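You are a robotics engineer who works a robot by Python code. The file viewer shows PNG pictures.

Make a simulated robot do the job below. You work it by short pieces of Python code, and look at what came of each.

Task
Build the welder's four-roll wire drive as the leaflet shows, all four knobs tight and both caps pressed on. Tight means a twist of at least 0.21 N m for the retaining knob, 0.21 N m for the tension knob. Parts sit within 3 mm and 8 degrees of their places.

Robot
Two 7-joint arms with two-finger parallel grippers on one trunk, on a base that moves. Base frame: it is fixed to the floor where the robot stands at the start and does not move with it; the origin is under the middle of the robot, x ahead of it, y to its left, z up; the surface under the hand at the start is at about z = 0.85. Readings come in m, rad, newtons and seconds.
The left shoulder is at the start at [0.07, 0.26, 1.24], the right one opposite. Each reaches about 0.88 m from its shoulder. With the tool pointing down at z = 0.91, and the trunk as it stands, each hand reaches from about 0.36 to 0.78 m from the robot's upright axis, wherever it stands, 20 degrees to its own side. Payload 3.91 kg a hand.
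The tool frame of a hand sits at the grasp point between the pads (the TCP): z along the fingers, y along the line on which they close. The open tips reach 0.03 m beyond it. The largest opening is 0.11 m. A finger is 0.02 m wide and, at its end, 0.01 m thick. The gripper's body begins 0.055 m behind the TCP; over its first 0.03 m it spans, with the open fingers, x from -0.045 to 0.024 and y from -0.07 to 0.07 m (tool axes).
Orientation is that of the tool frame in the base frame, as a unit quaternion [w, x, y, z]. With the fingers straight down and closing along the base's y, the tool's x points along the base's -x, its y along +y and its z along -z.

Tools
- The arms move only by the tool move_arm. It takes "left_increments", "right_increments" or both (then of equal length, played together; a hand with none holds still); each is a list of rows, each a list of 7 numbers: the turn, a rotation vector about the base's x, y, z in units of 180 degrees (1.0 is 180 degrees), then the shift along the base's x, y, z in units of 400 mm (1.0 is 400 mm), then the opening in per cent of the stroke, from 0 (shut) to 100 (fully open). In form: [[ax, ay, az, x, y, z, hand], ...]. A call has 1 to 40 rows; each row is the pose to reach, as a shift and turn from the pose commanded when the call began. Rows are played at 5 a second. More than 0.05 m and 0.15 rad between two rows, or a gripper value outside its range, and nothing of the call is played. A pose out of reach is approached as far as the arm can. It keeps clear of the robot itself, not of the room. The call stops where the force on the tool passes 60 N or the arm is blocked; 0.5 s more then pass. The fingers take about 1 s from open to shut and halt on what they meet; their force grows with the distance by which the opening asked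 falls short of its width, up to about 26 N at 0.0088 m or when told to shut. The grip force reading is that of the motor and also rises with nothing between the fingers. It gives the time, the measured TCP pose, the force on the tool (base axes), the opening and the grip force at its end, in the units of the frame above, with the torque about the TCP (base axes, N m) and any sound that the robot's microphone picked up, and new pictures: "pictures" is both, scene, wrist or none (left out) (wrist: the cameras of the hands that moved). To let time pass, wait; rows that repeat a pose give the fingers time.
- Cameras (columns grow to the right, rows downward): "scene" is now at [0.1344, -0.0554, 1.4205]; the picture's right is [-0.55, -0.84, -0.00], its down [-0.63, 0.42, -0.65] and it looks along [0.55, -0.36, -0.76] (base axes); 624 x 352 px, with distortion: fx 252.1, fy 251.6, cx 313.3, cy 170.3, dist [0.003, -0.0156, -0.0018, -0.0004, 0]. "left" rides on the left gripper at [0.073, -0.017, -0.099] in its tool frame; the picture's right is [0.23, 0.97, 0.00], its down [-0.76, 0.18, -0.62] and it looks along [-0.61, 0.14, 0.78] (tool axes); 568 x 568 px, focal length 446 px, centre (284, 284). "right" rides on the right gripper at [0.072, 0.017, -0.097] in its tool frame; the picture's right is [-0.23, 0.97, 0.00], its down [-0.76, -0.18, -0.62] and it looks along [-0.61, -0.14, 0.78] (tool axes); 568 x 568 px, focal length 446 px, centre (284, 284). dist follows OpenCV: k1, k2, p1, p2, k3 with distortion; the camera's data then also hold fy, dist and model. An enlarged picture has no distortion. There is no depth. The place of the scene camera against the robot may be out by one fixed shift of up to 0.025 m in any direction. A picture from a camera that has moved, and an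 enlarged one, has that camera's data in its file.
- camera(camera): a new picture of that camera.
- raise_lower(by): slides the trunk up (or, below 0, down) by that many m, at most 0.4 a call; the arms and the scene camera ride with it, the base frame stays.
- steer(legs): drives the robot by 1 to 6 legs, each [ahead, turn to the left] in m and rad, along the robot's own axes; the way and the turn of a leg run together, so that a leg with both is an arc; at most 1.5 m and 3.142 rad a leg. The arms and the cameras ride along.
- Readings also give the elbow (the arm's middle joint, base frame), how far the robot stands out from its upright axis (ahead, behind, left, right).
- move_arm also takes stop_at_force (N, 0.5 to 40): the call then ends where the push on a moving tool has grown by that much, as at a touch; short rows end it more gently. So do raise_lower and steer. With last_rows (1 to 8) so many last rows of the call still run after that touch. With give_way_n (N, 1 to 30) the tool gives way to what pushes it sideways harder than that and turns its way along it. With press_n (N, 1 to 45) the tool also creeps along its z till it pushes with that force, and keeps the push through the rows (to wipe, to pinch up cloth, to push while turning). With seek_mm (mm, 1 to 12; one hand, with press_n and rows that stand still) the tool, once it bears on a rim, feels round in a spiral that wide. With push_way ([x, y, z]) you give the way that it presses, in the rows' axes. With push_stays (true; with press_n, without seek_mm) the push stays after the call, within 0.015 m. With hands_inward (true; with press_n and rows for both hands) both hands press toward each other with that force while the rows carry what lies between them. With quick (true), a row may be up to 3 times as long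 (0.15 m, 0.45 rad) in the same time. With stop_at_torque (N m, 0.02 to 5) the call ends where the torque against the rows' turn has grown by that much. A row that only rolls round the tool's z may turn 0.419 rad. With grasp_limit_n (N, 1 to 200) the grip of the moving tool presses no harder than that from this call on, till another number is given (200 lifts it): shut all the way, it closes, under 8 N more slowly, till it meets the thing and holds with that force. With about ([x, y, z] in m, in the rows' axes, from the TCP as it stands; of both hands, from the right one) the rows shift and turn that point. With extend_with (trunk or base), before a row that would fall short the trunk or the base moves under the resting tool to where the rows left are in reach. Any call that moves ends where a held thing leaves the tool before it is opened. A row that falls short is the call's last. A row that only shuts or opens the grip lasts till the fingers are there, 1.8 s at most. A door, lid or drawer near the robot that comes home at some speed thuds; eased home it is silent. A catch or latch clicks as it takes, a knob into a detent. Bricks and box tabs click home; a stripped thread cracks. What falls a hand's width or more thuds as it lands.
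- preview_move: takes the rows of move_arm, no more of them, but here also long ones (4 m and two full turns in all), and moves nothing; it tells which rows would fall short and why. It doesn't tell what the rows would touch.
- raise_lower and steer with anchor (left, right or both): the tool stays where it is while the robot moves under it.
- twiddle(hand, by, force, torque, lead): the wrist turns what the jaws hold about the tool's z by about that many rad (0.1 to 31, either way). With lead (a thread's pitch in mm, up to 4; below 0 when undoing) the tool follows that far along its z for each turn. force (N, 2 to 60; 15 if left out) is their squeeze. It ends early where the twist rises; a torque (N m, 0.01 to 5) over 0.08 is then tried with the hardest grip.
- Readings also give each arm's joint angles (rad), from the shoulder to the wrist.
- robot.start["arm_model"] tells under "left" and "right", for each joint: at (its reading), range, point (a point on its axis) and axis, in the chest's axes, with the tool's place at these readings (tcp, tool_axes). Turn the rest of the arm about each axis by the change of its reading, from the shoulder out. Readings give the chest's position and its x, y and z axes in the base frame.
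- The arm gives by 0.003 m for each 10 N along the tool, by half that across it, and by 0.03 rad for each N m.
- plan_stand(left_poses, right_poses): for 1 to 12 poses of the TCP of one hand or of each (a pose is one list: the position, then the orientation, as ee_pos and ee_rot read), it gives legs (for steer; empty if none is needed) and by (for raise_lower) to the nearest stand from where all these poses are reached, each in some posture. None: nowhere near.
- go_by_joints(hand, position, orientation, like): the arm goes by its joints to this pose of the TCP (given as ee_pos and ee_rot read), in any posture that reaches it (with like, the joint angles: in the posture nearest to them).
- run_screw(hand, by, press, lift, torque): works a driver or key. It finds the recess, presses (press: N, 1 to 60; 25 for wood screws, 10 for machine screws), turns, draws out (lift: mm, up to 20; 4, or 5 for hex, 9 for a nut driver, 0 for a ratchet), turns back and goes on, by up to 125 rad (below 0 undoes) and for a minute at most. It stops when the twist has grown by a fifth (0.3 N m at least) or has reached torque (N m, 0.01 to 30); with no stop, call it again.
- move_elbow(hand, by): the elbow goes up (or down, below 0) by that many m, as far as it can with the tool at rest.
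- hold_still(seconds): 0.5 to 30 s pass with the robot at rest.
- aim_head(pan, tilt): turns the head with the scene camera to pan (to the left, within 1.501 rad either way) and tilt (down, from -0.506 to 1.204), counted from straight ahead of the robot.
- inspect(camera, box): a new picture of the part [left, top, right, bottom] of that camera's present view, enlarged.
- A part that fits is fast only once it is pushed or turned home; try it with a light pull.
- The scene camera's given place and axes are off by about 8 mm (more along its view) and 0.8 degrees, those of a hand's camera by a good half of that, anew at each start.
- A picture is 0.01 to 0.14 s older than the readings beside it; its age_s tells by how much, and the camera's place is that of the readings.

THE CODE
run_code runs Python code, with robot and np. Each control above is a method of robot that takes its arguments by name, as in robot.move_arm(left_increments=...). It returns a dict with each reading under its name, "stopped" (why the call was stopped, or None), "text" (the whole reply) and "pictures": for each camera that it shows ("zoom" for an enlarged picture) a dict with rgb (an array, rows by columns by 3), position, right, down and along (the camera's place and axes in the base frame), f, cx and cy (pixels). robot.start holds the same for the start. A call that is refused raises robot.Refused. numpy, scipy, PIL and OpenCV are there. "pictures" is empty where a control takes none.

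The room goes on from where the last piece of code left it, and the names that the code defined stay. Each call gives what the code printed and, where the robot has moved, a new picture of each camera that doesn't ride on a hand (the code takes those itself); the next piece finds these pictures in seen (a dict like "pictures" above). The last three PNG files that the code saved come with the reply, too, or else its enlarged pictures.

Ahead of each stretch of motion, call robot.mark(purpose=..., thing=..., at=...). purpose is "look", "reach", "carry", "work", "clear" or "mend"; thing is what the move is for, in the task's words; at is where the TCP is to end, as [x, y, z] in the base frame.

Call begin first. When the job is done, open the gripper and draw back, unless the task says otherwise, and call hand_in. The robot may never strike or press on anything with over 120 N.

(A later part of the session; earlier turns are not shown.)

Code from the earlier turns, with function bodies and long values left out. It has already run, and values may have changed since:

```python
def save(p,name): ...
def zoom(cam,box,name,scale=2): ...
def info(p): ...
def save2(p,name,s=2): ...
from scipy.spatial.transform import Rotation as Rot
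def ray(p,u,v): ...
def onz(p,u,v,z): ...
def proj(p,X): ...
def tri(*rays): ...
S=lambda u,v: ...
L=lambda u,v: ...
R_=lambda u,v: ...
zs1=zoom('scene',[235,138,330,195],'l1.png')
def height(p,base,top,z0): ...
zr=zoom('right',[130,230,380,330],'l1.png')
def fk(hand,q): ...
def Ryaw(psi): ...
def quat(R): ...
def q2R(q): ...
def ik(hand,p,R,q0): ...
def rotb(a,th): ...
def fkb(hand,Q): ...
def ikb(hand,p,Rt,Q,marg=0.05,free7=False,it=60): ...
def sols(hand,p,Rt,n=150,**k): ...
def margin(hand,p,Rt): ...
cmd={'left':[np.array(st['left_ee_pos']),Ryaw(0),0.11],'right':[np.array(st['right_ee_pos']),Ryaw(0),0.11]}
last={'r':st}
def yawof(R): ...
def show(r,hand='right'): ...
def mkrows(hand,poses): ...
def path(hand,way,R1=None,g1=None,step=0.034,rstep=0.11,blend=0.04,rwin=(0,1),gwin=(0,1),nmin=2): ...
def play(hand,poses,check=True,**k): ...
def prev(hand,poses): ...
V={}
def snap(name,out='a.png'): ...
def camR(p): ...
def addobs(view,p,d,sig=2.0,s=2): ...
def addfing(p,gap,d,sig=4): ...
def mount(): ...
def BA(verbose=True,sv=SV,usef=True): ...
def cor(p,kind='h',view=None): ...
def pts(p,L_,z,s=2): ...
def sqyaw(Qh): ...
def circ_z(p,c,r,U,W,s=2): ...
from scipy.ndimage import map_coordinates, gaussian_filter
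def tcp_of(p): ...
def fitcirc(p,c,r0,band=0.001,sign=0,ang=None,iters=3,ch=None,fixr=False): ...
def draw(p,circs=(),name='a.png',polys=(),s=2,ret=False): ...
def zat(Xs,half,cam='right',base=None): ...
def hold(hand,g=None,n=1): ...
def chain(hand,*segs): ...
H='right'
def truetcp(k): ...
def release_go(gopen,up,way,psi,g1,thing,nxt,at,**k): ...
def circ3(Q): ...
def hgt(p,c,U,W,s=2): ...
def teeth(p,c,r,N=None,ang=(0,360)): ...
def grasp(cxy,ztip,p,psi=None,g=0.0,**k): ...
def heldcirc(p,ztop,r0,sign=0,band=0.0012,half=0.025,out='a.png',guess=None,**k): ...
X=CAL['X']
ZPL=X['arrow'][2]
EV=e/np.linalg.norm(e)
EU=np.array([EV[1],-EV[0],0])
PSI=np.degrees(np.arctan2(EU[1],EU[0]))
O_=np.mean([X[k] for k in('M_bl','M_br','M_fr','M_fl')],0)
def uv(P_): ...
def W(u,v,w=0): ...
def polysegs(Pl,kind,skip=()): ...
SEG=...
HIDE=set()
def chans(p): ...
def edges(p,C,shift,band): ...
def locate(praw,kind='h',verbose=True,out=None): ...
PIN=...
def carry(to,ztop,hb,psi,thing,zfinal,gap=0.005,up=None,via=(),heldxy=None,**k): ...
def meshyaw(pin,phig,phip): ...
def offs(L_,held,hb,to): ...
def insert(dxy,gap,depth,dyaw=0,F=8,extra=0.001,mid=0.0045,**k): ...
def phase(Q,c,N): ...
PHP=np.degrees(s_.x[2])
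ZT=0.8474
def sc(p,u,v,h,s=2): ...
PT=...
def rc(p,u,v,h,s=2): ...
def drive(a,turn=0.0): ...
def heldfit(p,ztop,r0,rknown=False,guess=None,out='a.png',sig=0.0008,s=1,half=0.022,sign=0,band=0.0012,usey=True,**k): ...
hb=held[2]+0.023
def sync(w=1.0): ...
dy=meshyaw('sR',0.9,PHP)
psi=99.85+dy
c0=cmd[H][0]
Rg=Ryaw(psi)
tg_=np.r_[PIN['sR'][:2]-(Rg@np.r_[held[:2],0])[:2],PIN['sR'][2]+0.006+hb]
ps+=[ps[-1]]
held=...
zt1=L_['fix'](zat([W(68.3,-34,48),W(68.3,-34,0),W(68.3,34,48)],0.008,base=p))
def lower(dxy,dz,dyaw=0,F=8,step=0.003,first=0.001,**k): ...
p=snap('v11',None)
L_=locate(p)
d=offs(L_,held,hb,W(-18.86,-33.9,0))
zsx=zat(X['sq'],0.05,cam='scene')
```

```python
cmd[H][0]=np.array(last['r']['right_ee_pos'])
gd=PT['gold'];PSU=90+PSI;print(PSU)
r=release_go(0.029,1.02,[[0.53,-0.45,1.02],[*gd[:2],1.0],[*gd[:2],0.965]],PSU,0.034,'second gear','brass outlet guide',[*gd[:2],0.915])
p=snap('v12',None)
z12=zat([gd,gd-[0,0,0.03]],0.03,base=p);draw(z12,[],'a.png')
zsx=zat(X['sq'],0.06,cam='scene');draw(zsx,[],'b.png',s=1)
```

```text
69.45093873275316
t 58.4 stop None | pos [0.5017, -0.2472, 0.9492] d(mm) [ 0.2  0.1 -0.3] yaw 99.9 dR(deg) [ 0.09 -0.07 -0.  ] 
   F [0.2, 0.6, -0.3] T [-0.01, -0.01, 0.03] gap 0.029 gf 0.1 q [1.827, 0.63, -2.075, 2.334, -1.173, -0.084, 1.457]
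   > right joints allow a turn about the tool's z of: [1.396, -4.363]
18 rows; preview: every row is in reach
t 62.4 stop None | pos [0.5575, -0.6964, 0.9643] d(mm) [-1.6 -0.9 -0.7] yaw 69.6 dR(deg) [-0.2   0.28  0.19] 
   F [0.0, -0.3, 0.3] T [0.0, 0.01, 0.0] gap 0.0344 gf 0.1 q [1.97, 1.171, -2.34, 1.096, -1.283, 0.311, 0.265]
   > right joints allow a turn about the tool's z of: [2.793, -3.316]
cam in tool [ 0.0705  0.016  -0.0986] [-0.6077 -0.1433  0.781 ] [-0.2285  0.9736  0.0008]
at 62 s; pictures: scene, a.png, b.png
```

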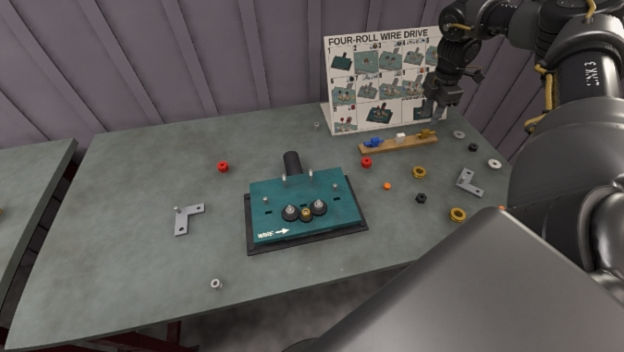

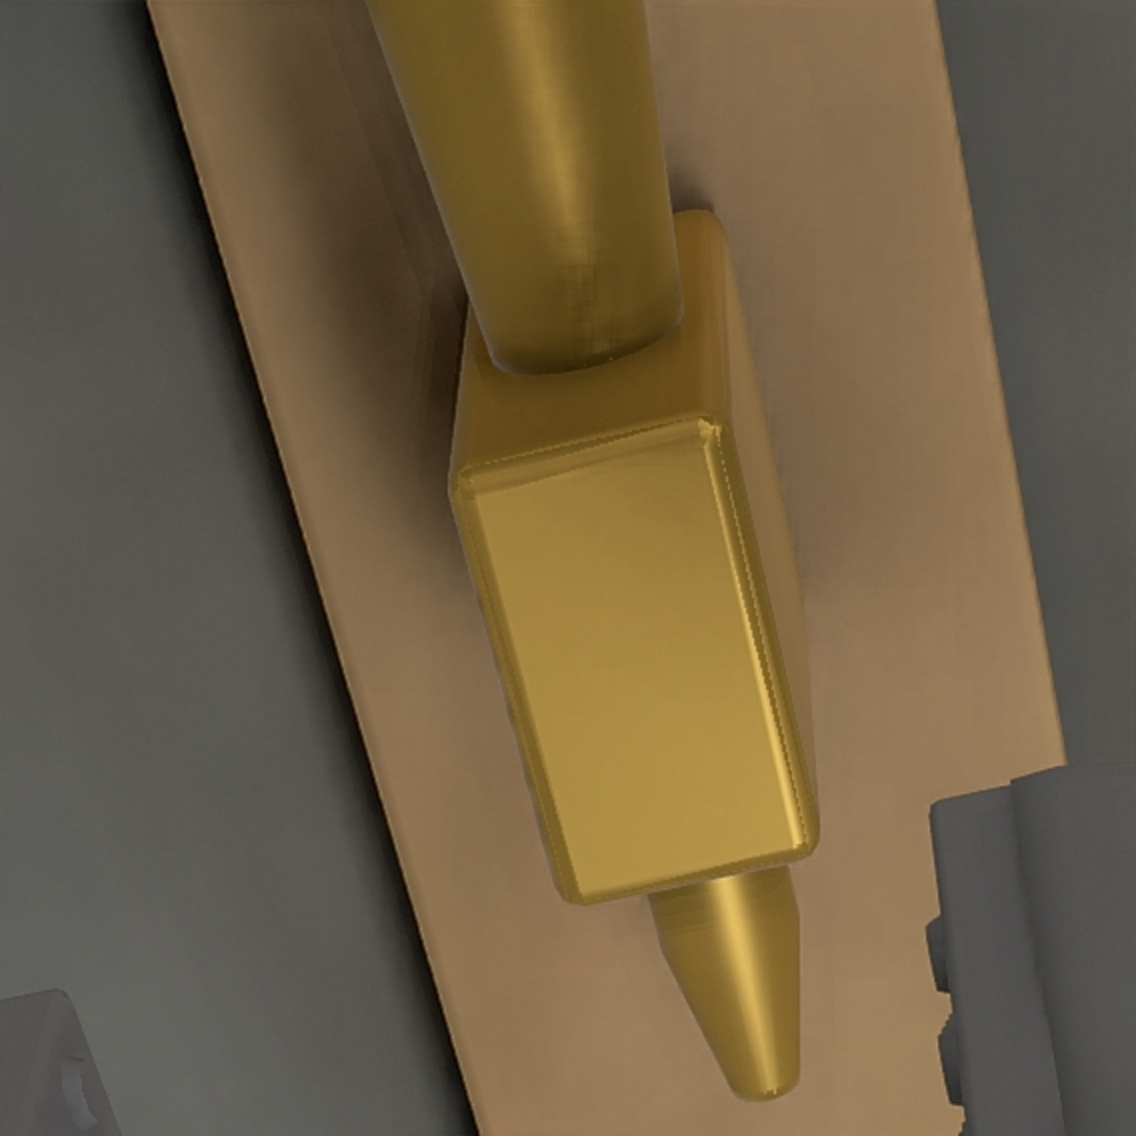

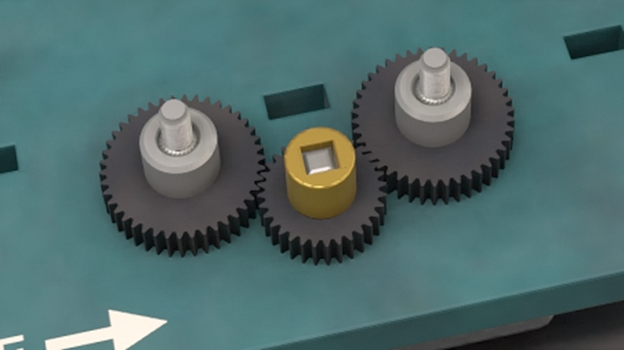

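```python
def diagc(q):
    q=np.c_[np.array(q,float),np.ones(4)];x=np.cross(np.cross(q[0],q[2]),np.cross(q[1],q[3]));return x[:2]/x[2]
q=[(476,494),(702,441),(795,848),(584,894)];U=diagc(q)
Xq,e=tri(ray(z12,*(U/2)),ray(cor(zr,view='v0'),197/2,632/2));print(Xq,e)
Qh=pts(z12,q,Xq[2]);yg=sqyaw(Qh);print(yg)
# foot of the near right corner
cn=pts(z12,[(722,428)],Xq[2]-0.001)[0];print('foot z',hgt(z12,cn,716,213),'outer',[uv(a) for a in pts(z12,[(450,484),(724,420),(820,852),(566,906)],Xq[2]-0.0008)])
print('holder edges',[uv(a) for a in pts(z12,[(146,0),(476,1130),(936,0),(1066,762)],ZT+0.014)])
zsg=zat(Xq,0.05,cam='scene');draw(zsg,[(Xq,0.002)],'b.png')
```

```text
[ 0.555  -0.6943  0.8962] [0.0017518170945673985, 0.0017518170945673424]
sides [-20.  -20.3 -19.9 -20.2] [np.float64(11.0), np.float64(21.4), np.float64(10.9), np.float64(21.4)] mid [ 0.5534 -0.6953  0.8962]
-20.10349674127137
foot z (np.float64(0.8642631166302848), 4.497576498570576e-05) outer [array([ 193.64, -446.6 ,   -7.6 ]), array([ 180.34, -446.72,   -7.6 ]), array([ 180.29, -423.96,   -7.6 ]), array([ 193.5 , -423.88,   -7.6 ])]
holder edges [array([ 207.35, -462.75,  -41.62]), array([ 207.55, -392.87,  -41.62]), array([ 167.07, -453.5 ,  -41.62]), array([ 167.16, -409.46,  -41.62])]
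at 62 s; pictures: b.png
```

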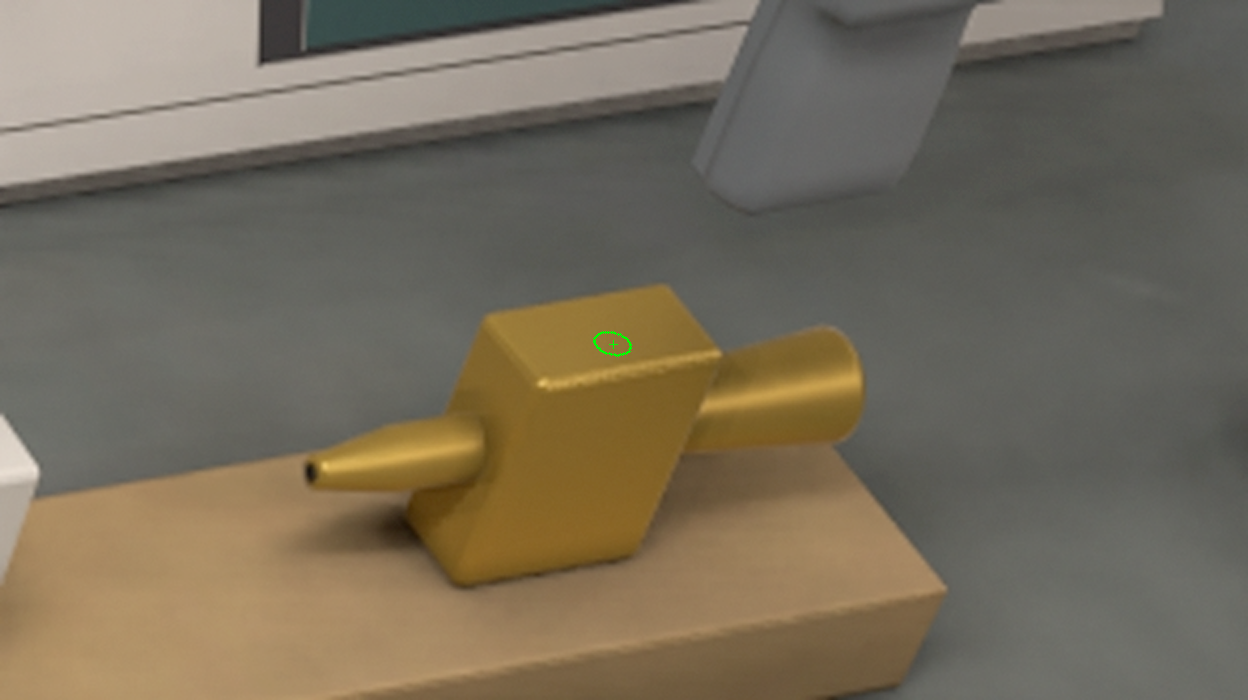

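```python
Xq,e=tri(ray(z12,*(U/2)),ray(zsg,603/2,334/2));print(Xq,e)
ZG_=0.8955
cg=pts(z12,[U],ZG_)[0];print(cg)
r=grasp(cg,ZG_-0.011,V['v12']['p'],psi=90+yg)
p=snap('g_gold',None);t,Rt=tcp_of(p);zg=zat(np.r_[t[:2],ZG_],0.022,base=p);draw(zg,[],'a.png')
```

```text
[ 0.5551 -0.6947  0.896 ] [0.001609087482439626, 0.001609087482439716]
[ 0.5536 -0.695   0.8955]
t 64.2 stop None | pos [0.5534, -0.697, 0.9191] d(mm) [-1.2 -1.6  1.4] yaw 69.9 dR(deg) [ 0.12  0.23 -0.01] 
   F [0.0, -0.2, 0.8] T [-0.02, 0.02, -0.02] gap 0.0133 gf 25.6 q [1.763, 1.187, -2.208, 1.068, -1.197, 0.279, 0.258]
   > right joints allow a turn about the tool's z of: [2.793, -3.316]
cam in tool [ 0.07    0.0156 -0.0976] [-0.6061 -0.143   0.7825] [-0.2276  0.9737  0.0018]
at 64 s; pictures: scene, a.png
```

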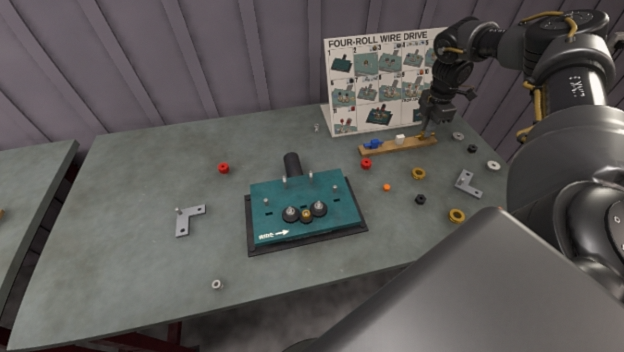

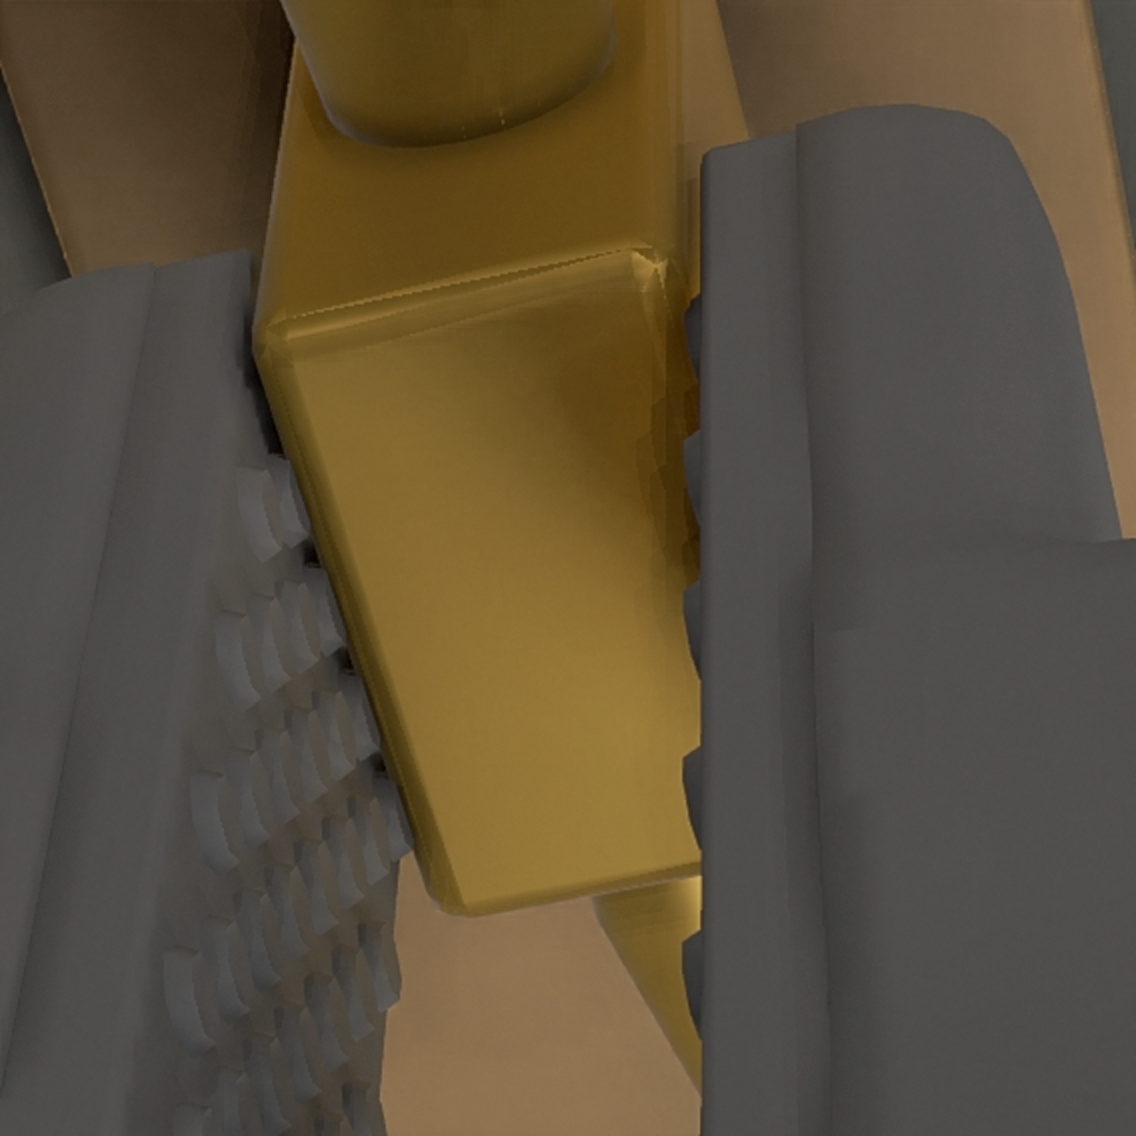

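```python
def toolpts(z,praw,L_,ztool,s=2):
    t,Rt=tcp_of(praw);out=[]
    for u,v in L_:
        o,d=ray(z,u/s,v/s);o=Rt.T@(o-t);d=Rt.T@d;out.append(o+d*(ztool-o[2])/d[2])
    return np.array(out)
def heldrect(z,praw,q,zprior):
    zs=np.linspace(zprior-0.004,zprior+0.004,81);ys=[toolpts(z,praw,q,a)[:2,1].mean() for a in zs];zy=zs[np.argmin(np.abs(ys))]
    zz=0.6*zy+0.4*zprior;Q=toolpts(z,praw,q,zz);c=(Q[1]+Q[2])/2
    print('z by y',round(1000*zy,1),'prior',round(1000*zprior,1),'corners',np.round(1000*Q,2).tolist(),'mid',np.round(1000*c,2));return c
zpr=(t[2]+last['r']['right_ee_pos'][2])/2-ZG_
held=heldrect(zg,p,[(293,362),(641,290),(467,904)],zpr);held[1]=0
hb=held[2]+0.033
cmd[H][0]=(t+np.array(last['r']['right_ee_pos']))/2
SLOT=dict(R=W(0,-84.4),M=W(0,0),L=W(0,84.4))
r=carry(SLOT['R'],ZPL,hb,PSU,'brass outlet guide',ZPL,gap=0.02,up=1.015,blend=0.04)
p=snap('v13',None);L_=locate(p,out='a.png');d=offs(L_,held,hb,SLOT['R'])
zsx=zat(SLOT['R']+[0,0,0.02],0.04,cam='scene');ft=L_['t']+L_['R']@np.r_[held[:2],hb]
def rectw(c,a,b): return [c+sa*a*EU+sb*b*EV for sa,sb in((1,1),(1,-1),(-1,-1),(-1,1))]
draw(zsx,[],'b.png',polys=[rectw(SLOT['R'],0.004,0.00845),rectw(ft,0.0067,0.0114),rectw(ft+[0,0,0.033],0.0067,0.0114)])
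```

```text
z by y 23.8 prior 23.4 corners [[9.95, -5.55, 23.67], [9.97, 5.61, 23.67], [-11.48, -5.51, 23.67]] mid [-0.75  0.05 23.67]
19 rows; preview: every row is in reach
t 68.4 stop None | pos [0.5026, -0.3023, 0.9781] d(mm) [ 1.3 -0.7 -1.6] yaw 69.2 dR(deg) [-0.22  0.12 -0.23] 
   F [0.3, 0.1, -0.8] T [-0.02, -0.02, 0.03] gap 0.0133 gf 26.1 q [1.936, 0.801, -2.089, 2.351, -1.223, 0.009, 1.841]
   > right joints allow a turn about the tool's z of: [1.047, -4.712]
cam in tool [ 0.0706  0.0164 -0.0967] [-0.6071 -0.1409  0.782 ] [-0.2249  0.9743  0.0009]
locate rot [ 0.01 -0.    0.06] shift [ 1.39  0.36 -0.28] sd [0.22 0.21 0.19] n 25 med|r| 0.04 ['plate0', 'plate2', 'sRt']
target - part foot (mm) [ -2.31  -0.78 -17.02]  true-cmd [ 2.4  1.  -3. ]
at 68 s; pictures: scene, a.png, b.png
```

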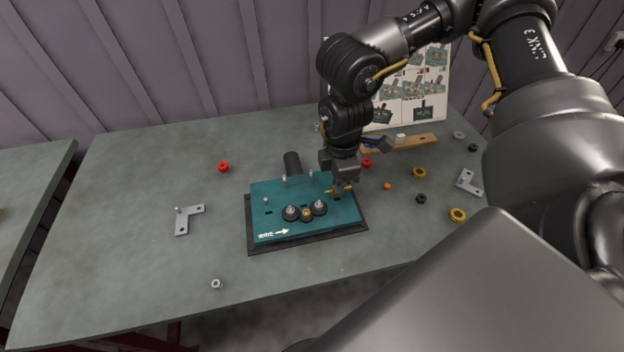

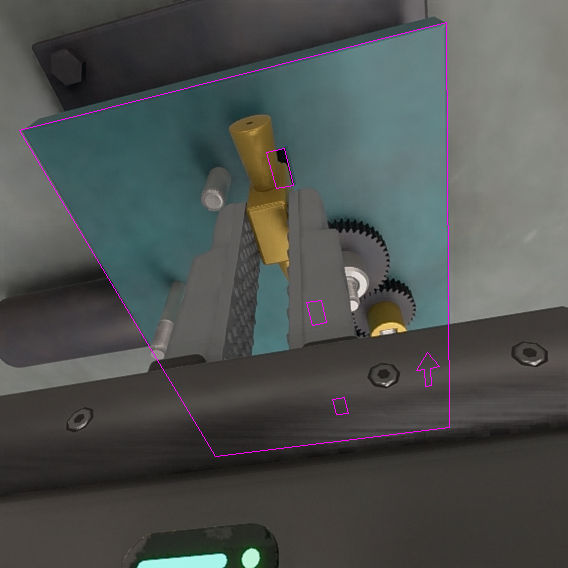

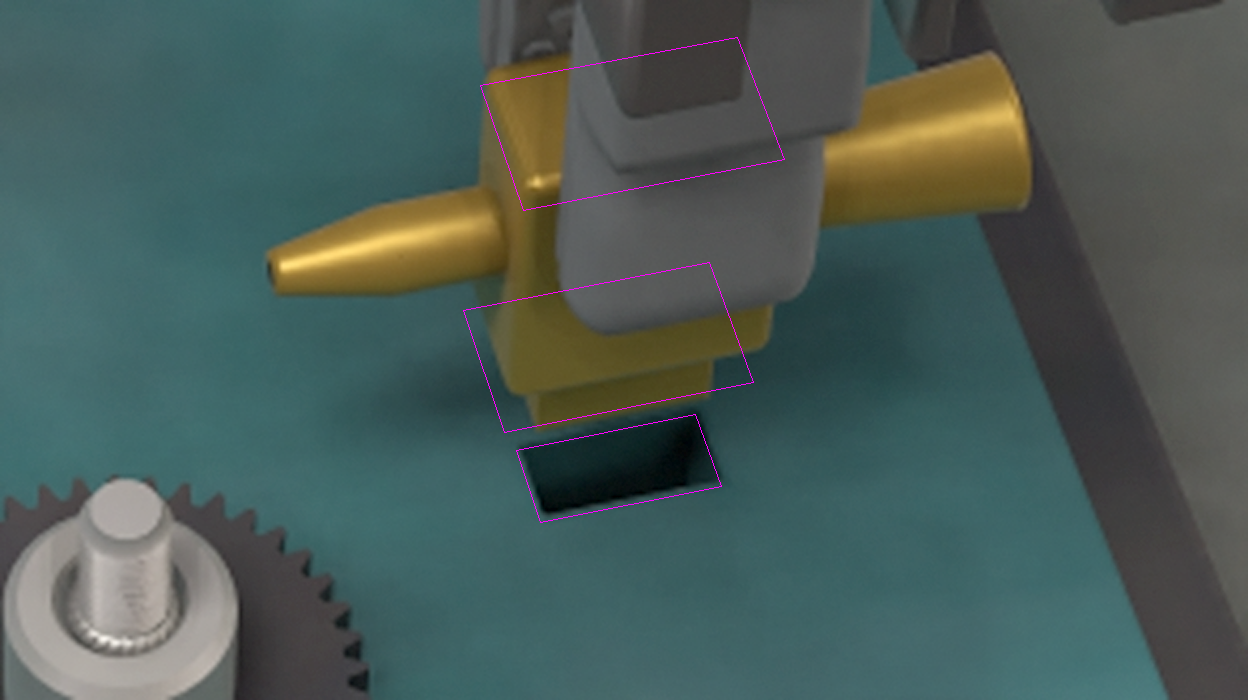

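```python
C=chans(p);print([round(C['plate'][v_,u_],2) for u_,v_ in[(100,200),(60,140),(400,60),(430,200),(430,280),(300,100),(40,220),(480,200),(480,60),(120,320)]])
CIRC={k:(PIN[k],0.00297) for k in('sL','sR','tL','tR')}
zc=L_['fix'](zat(PIN['pR'],0.012,base=p));cs,rs,qs=fitcirc(zc,PIN['pR'],0.0035,band=0.0015,sign=1);print(uv(cs),rs,qs)
zc2=L_['fix'](zat([W(0,-124),W(0,-84),W(27,-86,20)],0.015,base=p));draw(zc2,[(cs,rs)],'a.png',polys=[[s['a'],s['b']] for s in SEG])
```

```text
[np.float64(0.3), np.float64(0.35), np.float64(0.18), np.float64(0.22), np.float64(0.19), np.float64(0.24), np.float64(-0.01), np.float64(-0.02), np.float64(-0.01), np.float64(-0.04)]
[ 26.79 -86.84  21.6 ] 0.004298310751931052 0.4888888888888889
at 68 s; pictures: a.png
```

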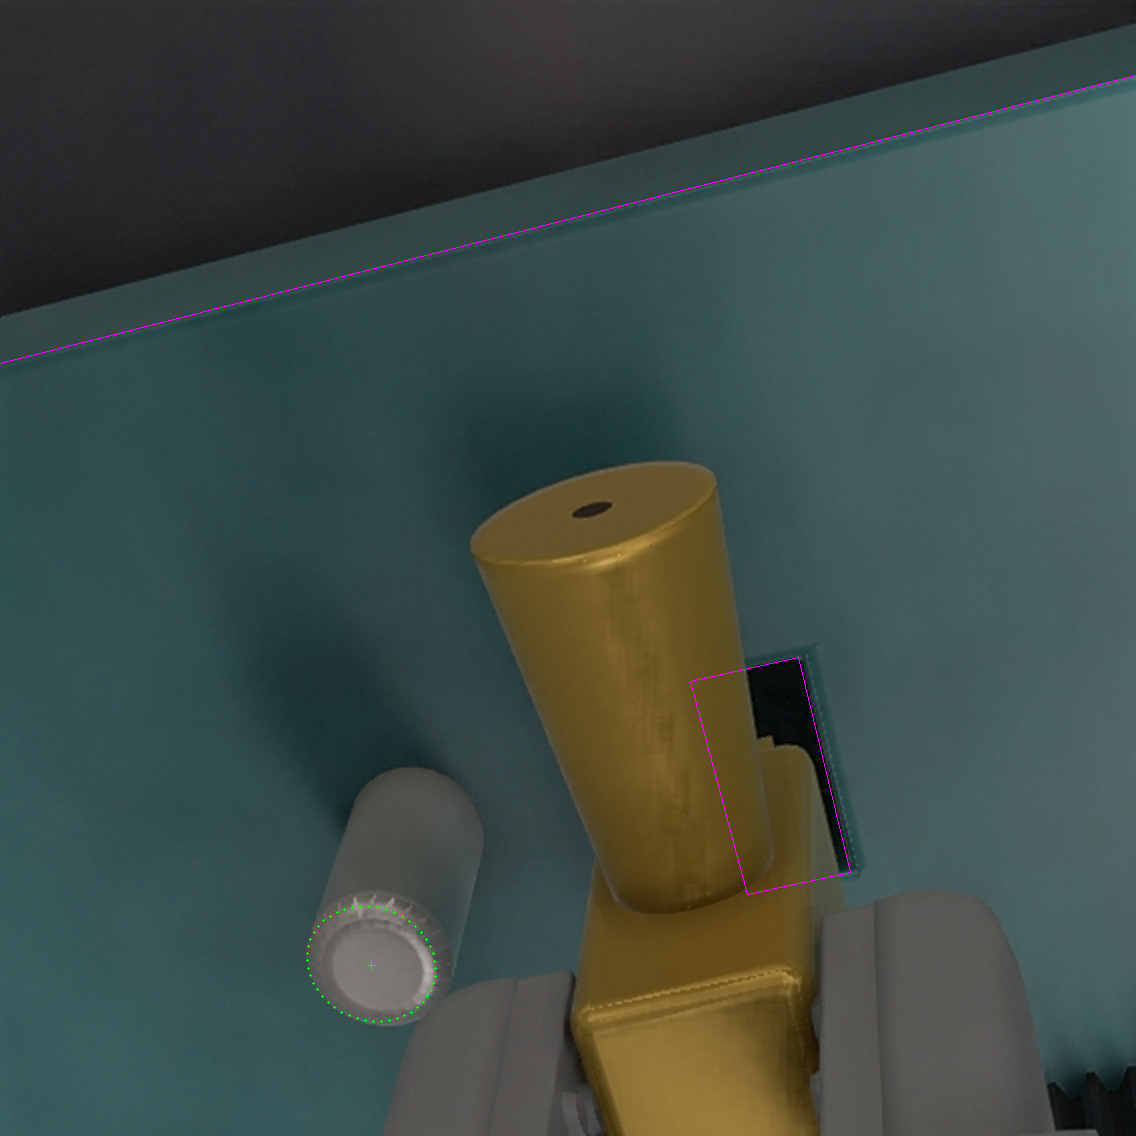

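```python
def edges(p,C,shift,band):
    Hh,Ww=p['rgb'].shape[:2];out=[];cam=np.array(p['position'])
    for si,s in enumerate(SEG):
        if s['kind'] in HIDE: continue
        Ln=np.linalg.norm(s['b']-s['a']);n=max(2,int(Ln/(0.003 if s['kind']=='plate' else 0.001)));tt=np.linspace(0.0012/Ln,1-0.0012/Ln,n)
        Pm=s['a']+(s['b']-s['a'])*tt[:,None]+s['n']*s['off'];near=s['kind']=='plate' and ((Pm[0]-cam)@s['n'])<0
        if near and -((Pm[0]-cam)@s['n'])<0.02: continue
        if near: Pm=Pm-s['n']*0.0003
        b=band if not near else min(band,0.0012)
        ds=np.linspace(-b,b,41);Pw=(Pm+shift)[:,None]+s['n']*ds[None,:,None]
        dep=((Pw-cam)@p['along']).min(1);q=proj(p,Pw.reshape(-1,3))-0.5;ok=((q[:,0]>1)&(q[:,0]<Ww-2)&(q[:,1]>1)&(q[:,1]<Hh-2)).reshape(len(Pm),-1).all(1)&(dep>0.03)
        q=np.nan_to_num(q).clip(-1,5000)
        T=map_coordinates(C['plate'],[q[:,1],q[:,0]],order=1,mode='nearest').reshape(len(Pm),-1)
        I=T if(s['kind']=='plate' and not near) else map_coordinates(C['lum'],[q[:,1],q[:,0]],order=1,mode='nearest').reshape(len(Pm),-1)
        G=np.gradient(gaussian_filter(I,(0,1.0)),axis=1)*(1 if s['kind'][0]=='s' else -1)
        for i in np.where(ok)[0]:
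            j=G[i].argmax()
            if j<3 or j>37: continue
            ti,to=T[i,:4].mean(),T[i,-4:].mean()
            if near:
                if ti<0.12 or to<0.1 or I[i,0]-I[i,-1]<0.12: continue
            elif s['kind']=='plate':
                if not(ti>0.12 and -0.12<to<ti-0.1): continue
            elif to<0.12 or abs(I[i,0]-I[i,-1])<0.15 or ti<-0.2: continue
            w=np.clip(G[i]-0.6*G[i,j],0,None);w[np.abs(np.arange(41)-j)>6]=0
            out.append((si,Pm[i],ray(p,*proj(p,Pm[i]+shift+s['n']*(w@ds/w.sum()))[0])[1],s['n']))
    return out
for k in('v3','v4'):
    L_=locate(V[k]['p']);t,Rt=truetcp(k);print(k,'tcp diff',1000*(L_['t']-t))
for k in('v9','v10','v11','v13'):
    L_=locate(V[k]['p']);print(k,{i:round(1000*v_,2) for i,v_ in L_['res'].items()},'vs ee',1000*(L_['t']-V[k]['tcp']))
d=offs(L_,held,hb,SLOT['R'])
zc2=L_['fix'](cor(zc2['raw']));print('pivot',uv(pts(zc2,[(378,970)],PIN['pR'][2])[0]))
ft=L_['t']+L_['R']@np.r_[held[:2],held[2]]
c_=cor(zsx['raw'],'s');sh=np.mean([W(-3.95,-84.4+8.45)-onz(c_,542/2,516/2,ZPL),W(-3.95,-84.4-8.45)-onz(c_,719/2,482/2,ZPL),W(3.95,-84.4+8.45)-onz(c_,519/2,450/2,ZPL),W(3.95,-84.4-8.45)-onz(c_,696/2,414/2,ZPL)],0);print('scene shift',sh)
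for nm,(U_,W_) in dict(top_fl=(536,188),foot_fl=(512,395),foot_fr=(767,349),ten_fl=(537,430),ten_fr=(712,397)).items():
    o,dd=ray(c_,U_/2,W_/2);o=o+sh;uf=(ft-O_)@EU-(0.0067 if nm[:3]!='ten' else 0.0037)
    Q=o+dd*((uf-(o-O_)@EU)/(dd@EU));print(nm,uv(Q))
print('top centre by hand cam',uv(ft))
```

```text
locate rot [-0.04  0.03  0.05] shift [-1.11  0.15  0.72] sd [0.18 0.16 0.09] n 310 med|r| 0.07 ['arrow', 'plate0', 'plate1', 'plate3', 'sLt', 'sM', 'sRt']
v3 tcp diff [-0.0714  0.0604 -0.0732]
locate rot [-0.03 -0.05 -0.04] shift [-0.05 -0.68 -0.19] sd [0.16 0.13 0.11] n 282 med|r| 0.07 ['arrow', 'plate0', 'plate3', 'sLt', 'sM', 'sRt']
v4 tcp diff [-0.0976 -0.1453  0.1589]
locate rot [-0.15 -0.05 -0.01] shift [0.26 0.75 0.75] sd [0.15 0.19 0.13] n 187 med|r| 0.11 ['arrow', 'plate0', 'plate2', 'plate3', 'sRt']
v9 {0: -0.02, 2: -0.08, 3: 0.01, 4: 0.0, 5: -0.09, 6: 0.02, 10: 0.43, 20: -0.22, 21: -0.19, 22: -0.63} vs ee [0.196  0.6549 0.7746]
locate rot [-0.11 -0.19 -0.05] shift [0.15 0.25 0.61] sd [0.15 0.15 0.18] n 156 med|r| 0.09 ['arrow', 'plate0', 'plate2', 'plate3', 'sM', 'sRt']
v10 {0: -0.04, 2: -0.07, 3: -0.03, 4: 0.05, 5: 0.05, 6: 0.03, 9: 0.14, 12: 0.61, 19: 0.1, 20: -0.42, 21: -0.08, 22: -0.31} vs ee [ 0.5461  0.6268 -0.9618]
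locate rot [ 0.02 -0.09  0.01] shift [0.91 0.42 0.56] sd [0.17 0.15 0.19] n 92 med|r| 0.08 ['plate0', 'plate3', 'sM', 'sRt']
v11 {0: 0.01, 3: -0.02, 12: 0.22, 19: 0.03, 20: -0.59, 21: 0.04, 22: -0.08} vs ee [ 0.4358  0.2349 -0.3571]
locate rot [-0.11 -0.04 -0.02] shift [1.21 0.56 0.96] sd [0.22 0.19 0.15] n 126 med|r| 0.14 ['plate0', 'plate1', 'plate2', 'sRt']
v13 {0: -0.01, 1: 0.07, 2: -0.0, 19: -0.24, 22: -0.14} vs ee [ 1.1323  1.5605 -0.2505]
target - part foot (mm) [ -2.33  -0.58 -18.16]  true-cmd [ 2.4  0.9 -1.8]
pivot [ 26.91 -86.03  21.6 ]
scene shift [-0.0003  0.0002  0.    ]
top_fl [ -4.76 -72.38  52.32]
foot_fl [ -4.76 -71.88  22.04]
foot_fr [ -4.76 -95.1   21.38]
ten_fl [ -1.76 -75.6   11.11]
ten_fr [ -1.76 -91.78  10.85]
top centre by hand cam [  1.94 -82.86  51.16]
at 68 s; pictures: none, as the robot has not moved
```

```python
hb=held[2]+0.0305;TEN=0.0105
cmd[H][0]=L_['t'].copy()
dd=(-2.0*EU-1.25*EV)/1000
r=play(H,path(H,[cmd[H][0]+dd+[0,0,-0.0075]],step=0.006)*1)
p=snap('v14',None);L_=locate(p);d=offs(L_,held,hb,SLOT['R']);print('uv',1000*d@EU,1000*d@EV)
def scenefix(cen):
    b=robot.camera(camera='scene')['pictures']['scene'];z=zat([W(-69,124),W(-69,-124),W(99,124),W(99,-124)],0.004,cam='scene',base=b)
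    Ls=locate(z['raw'],kind='s');return Ls['fix'](zat(cen,0.04,cam='scene',base=b))
zsx=scenefix(SLOT['R']+[0,0,0.02]);ft=L_['t']+L_['R']@np.r_[held[:2],hb]
draw(zsx,[],'b.png',polys=[rectw(SLOT['R'],0.004,0.00845),rectw(ft,0.0067,0.0114),rectw(ft-[0,0,TEN],0.0036,0.0081),rectw(ft+[0,0,0.0305],0.0067,0.0114)])
```

```text
t 69.1 stop None | pos [0.4998, -0.3022, 0.9707] d(mm) [-1.6 -1.   0.4] yaw 69.2 dR(deg) [-0.16  0.03 -0.23] 
   F [0.1, 0.6, -1.1] T [0.01, 0.02, 0.02] gap 0.0133 gf 26.1 q [1.916, 0.803, -2.093, 2.354, -1.218, -0.014, 1.841]
   > right joints allow a turn about the tool's z of: [1.047, -4.712]
cam in tool [ 0.0724  0.0165 -0.0982] [-0.6047 -0.141   0.7839] [-0.225   0.9744  0.0017]
locate rot [-0.13 -0.01  0.01] shift [ 1.94 -0.73  0.08] sd [0.36 0.75 0.15] n 86 med|r| 0.1 ['plate0', 'plate2']
target - part foot (mm) [  0.61   2.65 -13.63]  true-cmd [-0.6 -2.7  0.5]
uv -0.36007969888296393 2.691677654968921
locate rot [-0.08 -0.16  0.09] shift [-1.76  0.76 -2.13] sd [0.33 0.41 0.27] n 410 med|r| 0.43 ['arrow', 'plate0', 'plate1', 'plate2', 'plate3', 'sLt', 'sM', 'sRt']
at 69 s; pictures: scene, b.png
```

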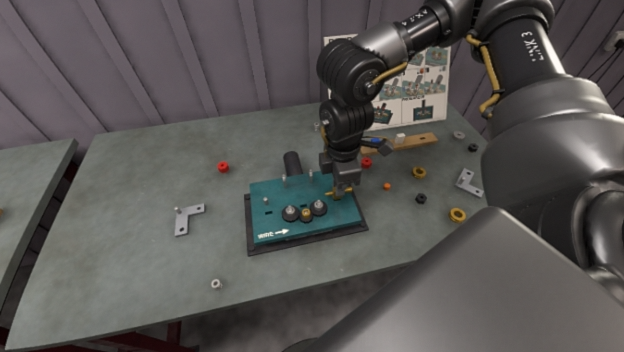

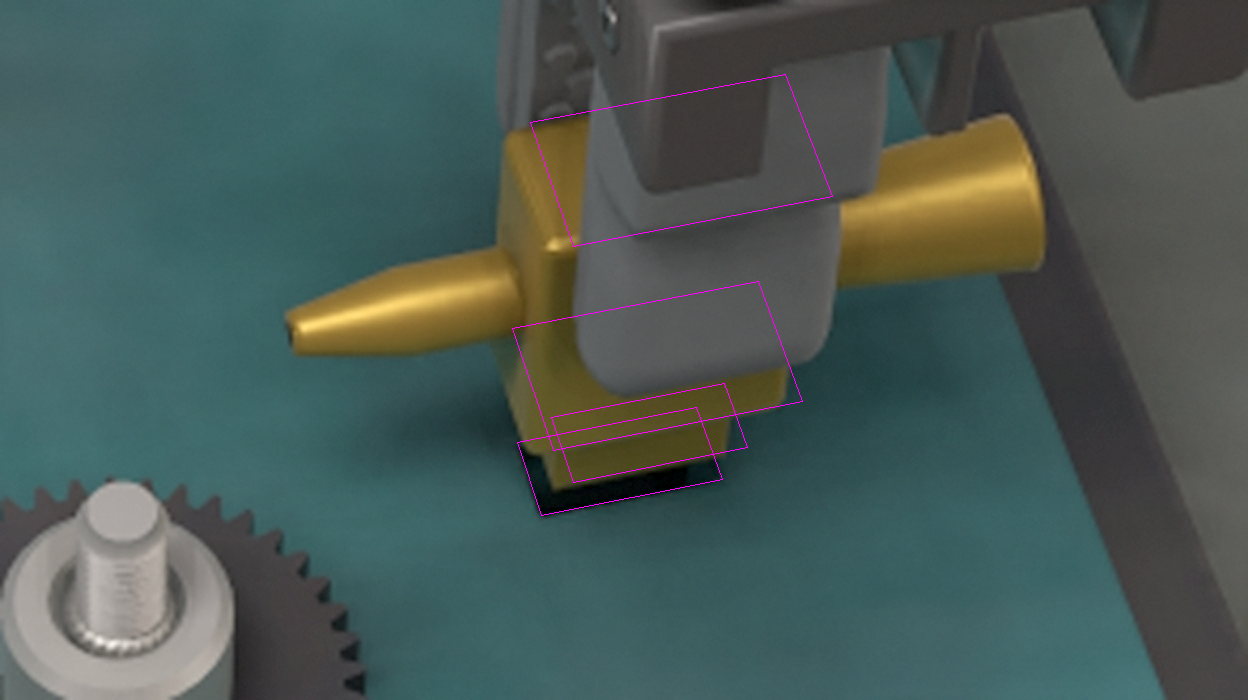

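```python
def onu(p,U_,W_,u,s=2):
    o,dd=ray(p,U_/s,W_/s);return o+dd*((u/1000-(o-O_)@EU)/(dd@EU))
a_=uv(onu(zsx,553,490,-3.3));b_=uv(onu(zsx,727,456,-3.3));print(a_,b_,uv(onu(zsx,528,455,-6.3)),uv(onu(zsx,784,406,-6.3)))
print('slot',uv(onz(zsx,542/2,514/2,ZPL)),uv(onz(zsx,720/2,479/2,ZPL)))
dv=-84.4-(a_[1]+b_[1])/2;print(dv)
if abs(dv)<1.5:
    r=insert((-0.3*EU+dv*EV)/1000,0.003,0.0105,mid=0.002)
    zsx=scenefix(SLOT['R']+[0,0,0.02]);draw(zsx,[],'b.png',polys=[rectw(SLOT['R'],0.0067,0.0114),rectw(SLOT['R']+[0,0,0.0305],0.0067,0.0114)],s=1)
    print('foot over plate',1000*(r['right_ee_pos'][2]-hb-ZPL))
```

```text
[ -3.3  -77.09   2.62] [ -3.3  -93.28   2.55] [ -6.3  -73.33  13.71] [ -6.3  -96.78  13.47]
slot [ -3.89 -76.04   0.  ] [ -3.92 -92.63   0.  ]
0.7849999999999966
t 71.1 stop None | pos [0.5, -0.3004, 0.9584] d(mm) [-1.4 -0.   2.6] yaw 69.4 dR(deg) [-0.44 -0.17 -0.07] 
   F [2.5, -2.2, 3.5] T [-0.09, -0.1, 0.04] gap 0.0133 gf 26.1 q [1.88, 0.794, -2.1, 2.346, -1.21, -0.058, 1.841]
   > right joints allow a turn about the tool's z of: [1.047, -4.712]
code57:26: RuntimeWarning: invalid value encountered in scalar divide
  out.append((si,Pm[i],ray(p,*proj(p,Pm[i]+shift+s['n']*(w@ds/w.sum()))[0])[1],s['n']))
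Traceback (most recent call last):
  File "code59", line 8, in <module>
    zsx=scenefix(SLOT['R']+[0,0,0.02]);draw(zsx,[],'b.png',polys=[rectw(SLOT['R'],0.0067,0.0114),rectw(SLOT['R']+[0,0,0.0305],0.0067,0.0114)],s=1)
  File "code58", line 8, in scenefix
    Ls=locate(z['raw'],kind='s');return Ls['fix'](zat(cen,0.04,cam='scene',base=b))
  File "code36", line 51, in locate
    s=least_squares(f,x,x_scale=1e-3);x=s.x
ValueError: Residuals are not finite in the initial point.
at 71 s; pictures: scene, 168_zoom.png
```

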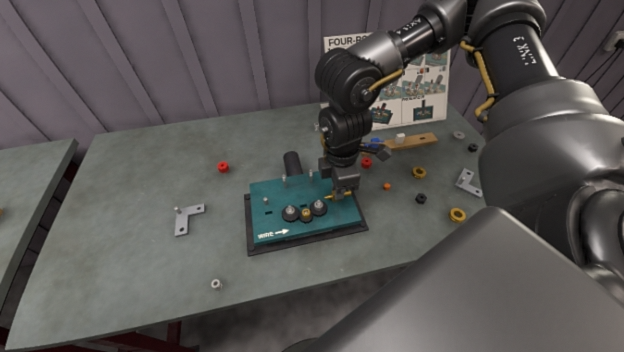

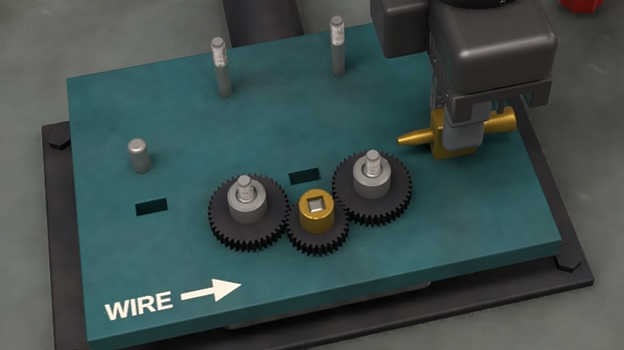

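```python
_edges=edges
def edges(p,C,shift,band):
    with np.errstate(all='ignore'): return [e for e in _edges(p,C,shift,band) if np.isfinite(e[2]).all()]
zsx=scenefix(SLOT['R']+[0,0,0.02]);draw(zsx,[],'b.png',polys=[rectw(SLOT['R'],0.0067,0.0117),rectw(SLOT['R']+[0,0,0.0305],0.0067,0.0117)])
```

```text
locate rot [-0.16 -0.12  0.16] shift [-1.43  0.98 -2.38] sd [0.33 0.41 0.27] n 376 med|r| 0.34 ['arrow', 'plate0', 'plate1', 'plate2', 'plate3', 'sLt', 'sM']
at 71 s; pictures: b.png
```

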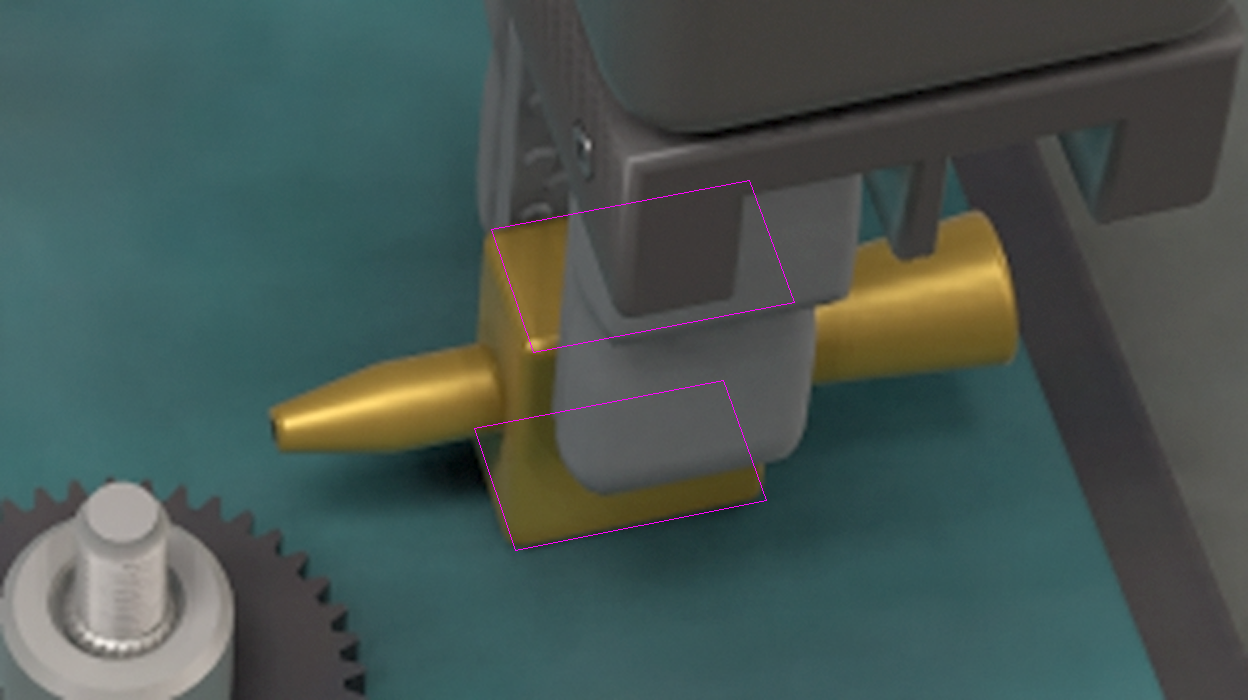

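```python
sync(0.8)
gw=np.array([0.5536,-0.695,ZG_])+0.0855*np.array([np.sin(np.radians(20.1)),np.cos(np.radians(20.1)),0])
r=release_go(0.021,1.0,[[*gw[:2],1.0],[*gw[:2],0.96]],69.9,0.032,'brass outlet guide','white middle guide',[*gw[:2],0.917])
p=snap('v15',None)
z15=zat([gw,gw-[0,0,0.03]],0.022,base=p);draw(z15,[],'a.png',s=1)
```

```text
t 72.3 stop None | pos [0.5002, -0.3003, 0.9585] d(mm) [-0.1  0.1  0.6] yaw 69.4 dR(deg) [ 0.01  0.03 -0.01] 
   F [0.3, 0.5, 1.1] T [0.02, 0.0, 0.02] gap 0.0216 gf 0.1 q [1.88, 0.794, -2.098, 2.344, -1.211, -0.056, 1.838]
   > right joints allow a turn about the tool's z of: [1.047, -4.712]
14 rows; preview: every row is in reach
t 75.6 stop None | pos [0.5821, -0.6156, 0.9593] d(mm) [-0.9 -0.9 -0.7] yaw 70.0 dR(deg) [0.47 0.33 0.06] 
   F [-0.3, -1.1, -0.2] T [-0.01, -0.01, 0.0] gap 0.0318 gf 0.1 q [1.944, 1.145, -2.264, 1.356, -1.265, 0.23, 0.536]
   > right joints allow a turn about the tool's z of: [2.443, -3.491]
cam in tool [ 0.0704  0.018  -0.0977] [-0.6064 -0.1393  0.783 ] [-0.225   0.9744 -0.0009]
at 76 s; pictures: scene, a.png
```

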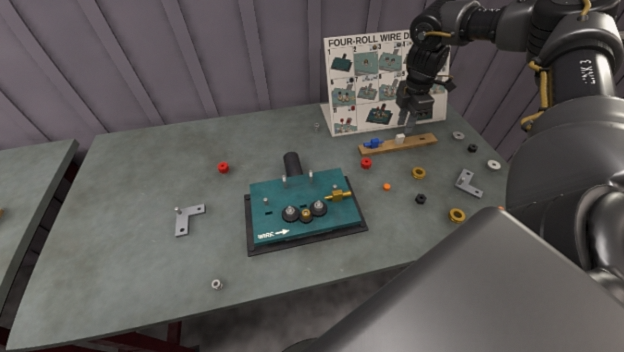

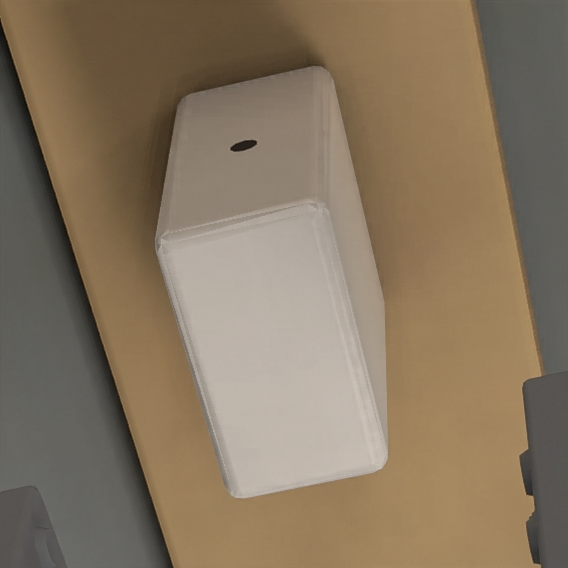

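```python
Qh=pts(z15,[(156,243),(329,202),(389,468),(231,501)],ZG_-0.0007,s=1);yg=sqyaw(Qh);print(yg,'height',ZG_-hgt(z15,Qh[1],326,64,s=1)[0])
sync(0.7)
r=grasp(Qh.mean(0),ZG_-0.013,V['v15']['p'],psi=90+yg)
p=snap('g_white',None);t,Rt=tcp_of(p);zg=zat(np.r_[t[:2],ZG_],0.022,base=p);draw(zg,[],'a.png')
```

```text
sides [-19.4 -21.2 -20.  -20.6] [np.float64(13.8), np.float64(23.2), np.float64(13.5), np.float64(23.0)] mid [ 0.5829 -0.6147  0.8948]
-20.276366943592873 height 0.030940704367604766
t 77.0 stop None | pos [0.5853, -0.6167, 0.9149] d(mm) [ 0.4 -0.5 -0.8] yaw 69.6 dR(deg) [ 0.07 -0.09 -0.09] 
   F [-0.7, 1.0, -0.4] T [0.01, 0.01, 0.0] gap 0.013 gf 26.4 q [1.824, 1.133, -2.236, 1.326, -1.171, 0.208, 0.548]
   > right joints allow a turn about the tool's z of: [2.618, -3.665]
cam in tool [ 0.0706  0.0172 -0.0969] [-0.6077 -0.1398  0.7817] [-0.2248  0.9744 -0.0006]
at 77 s; pictures: scene, a.png
```

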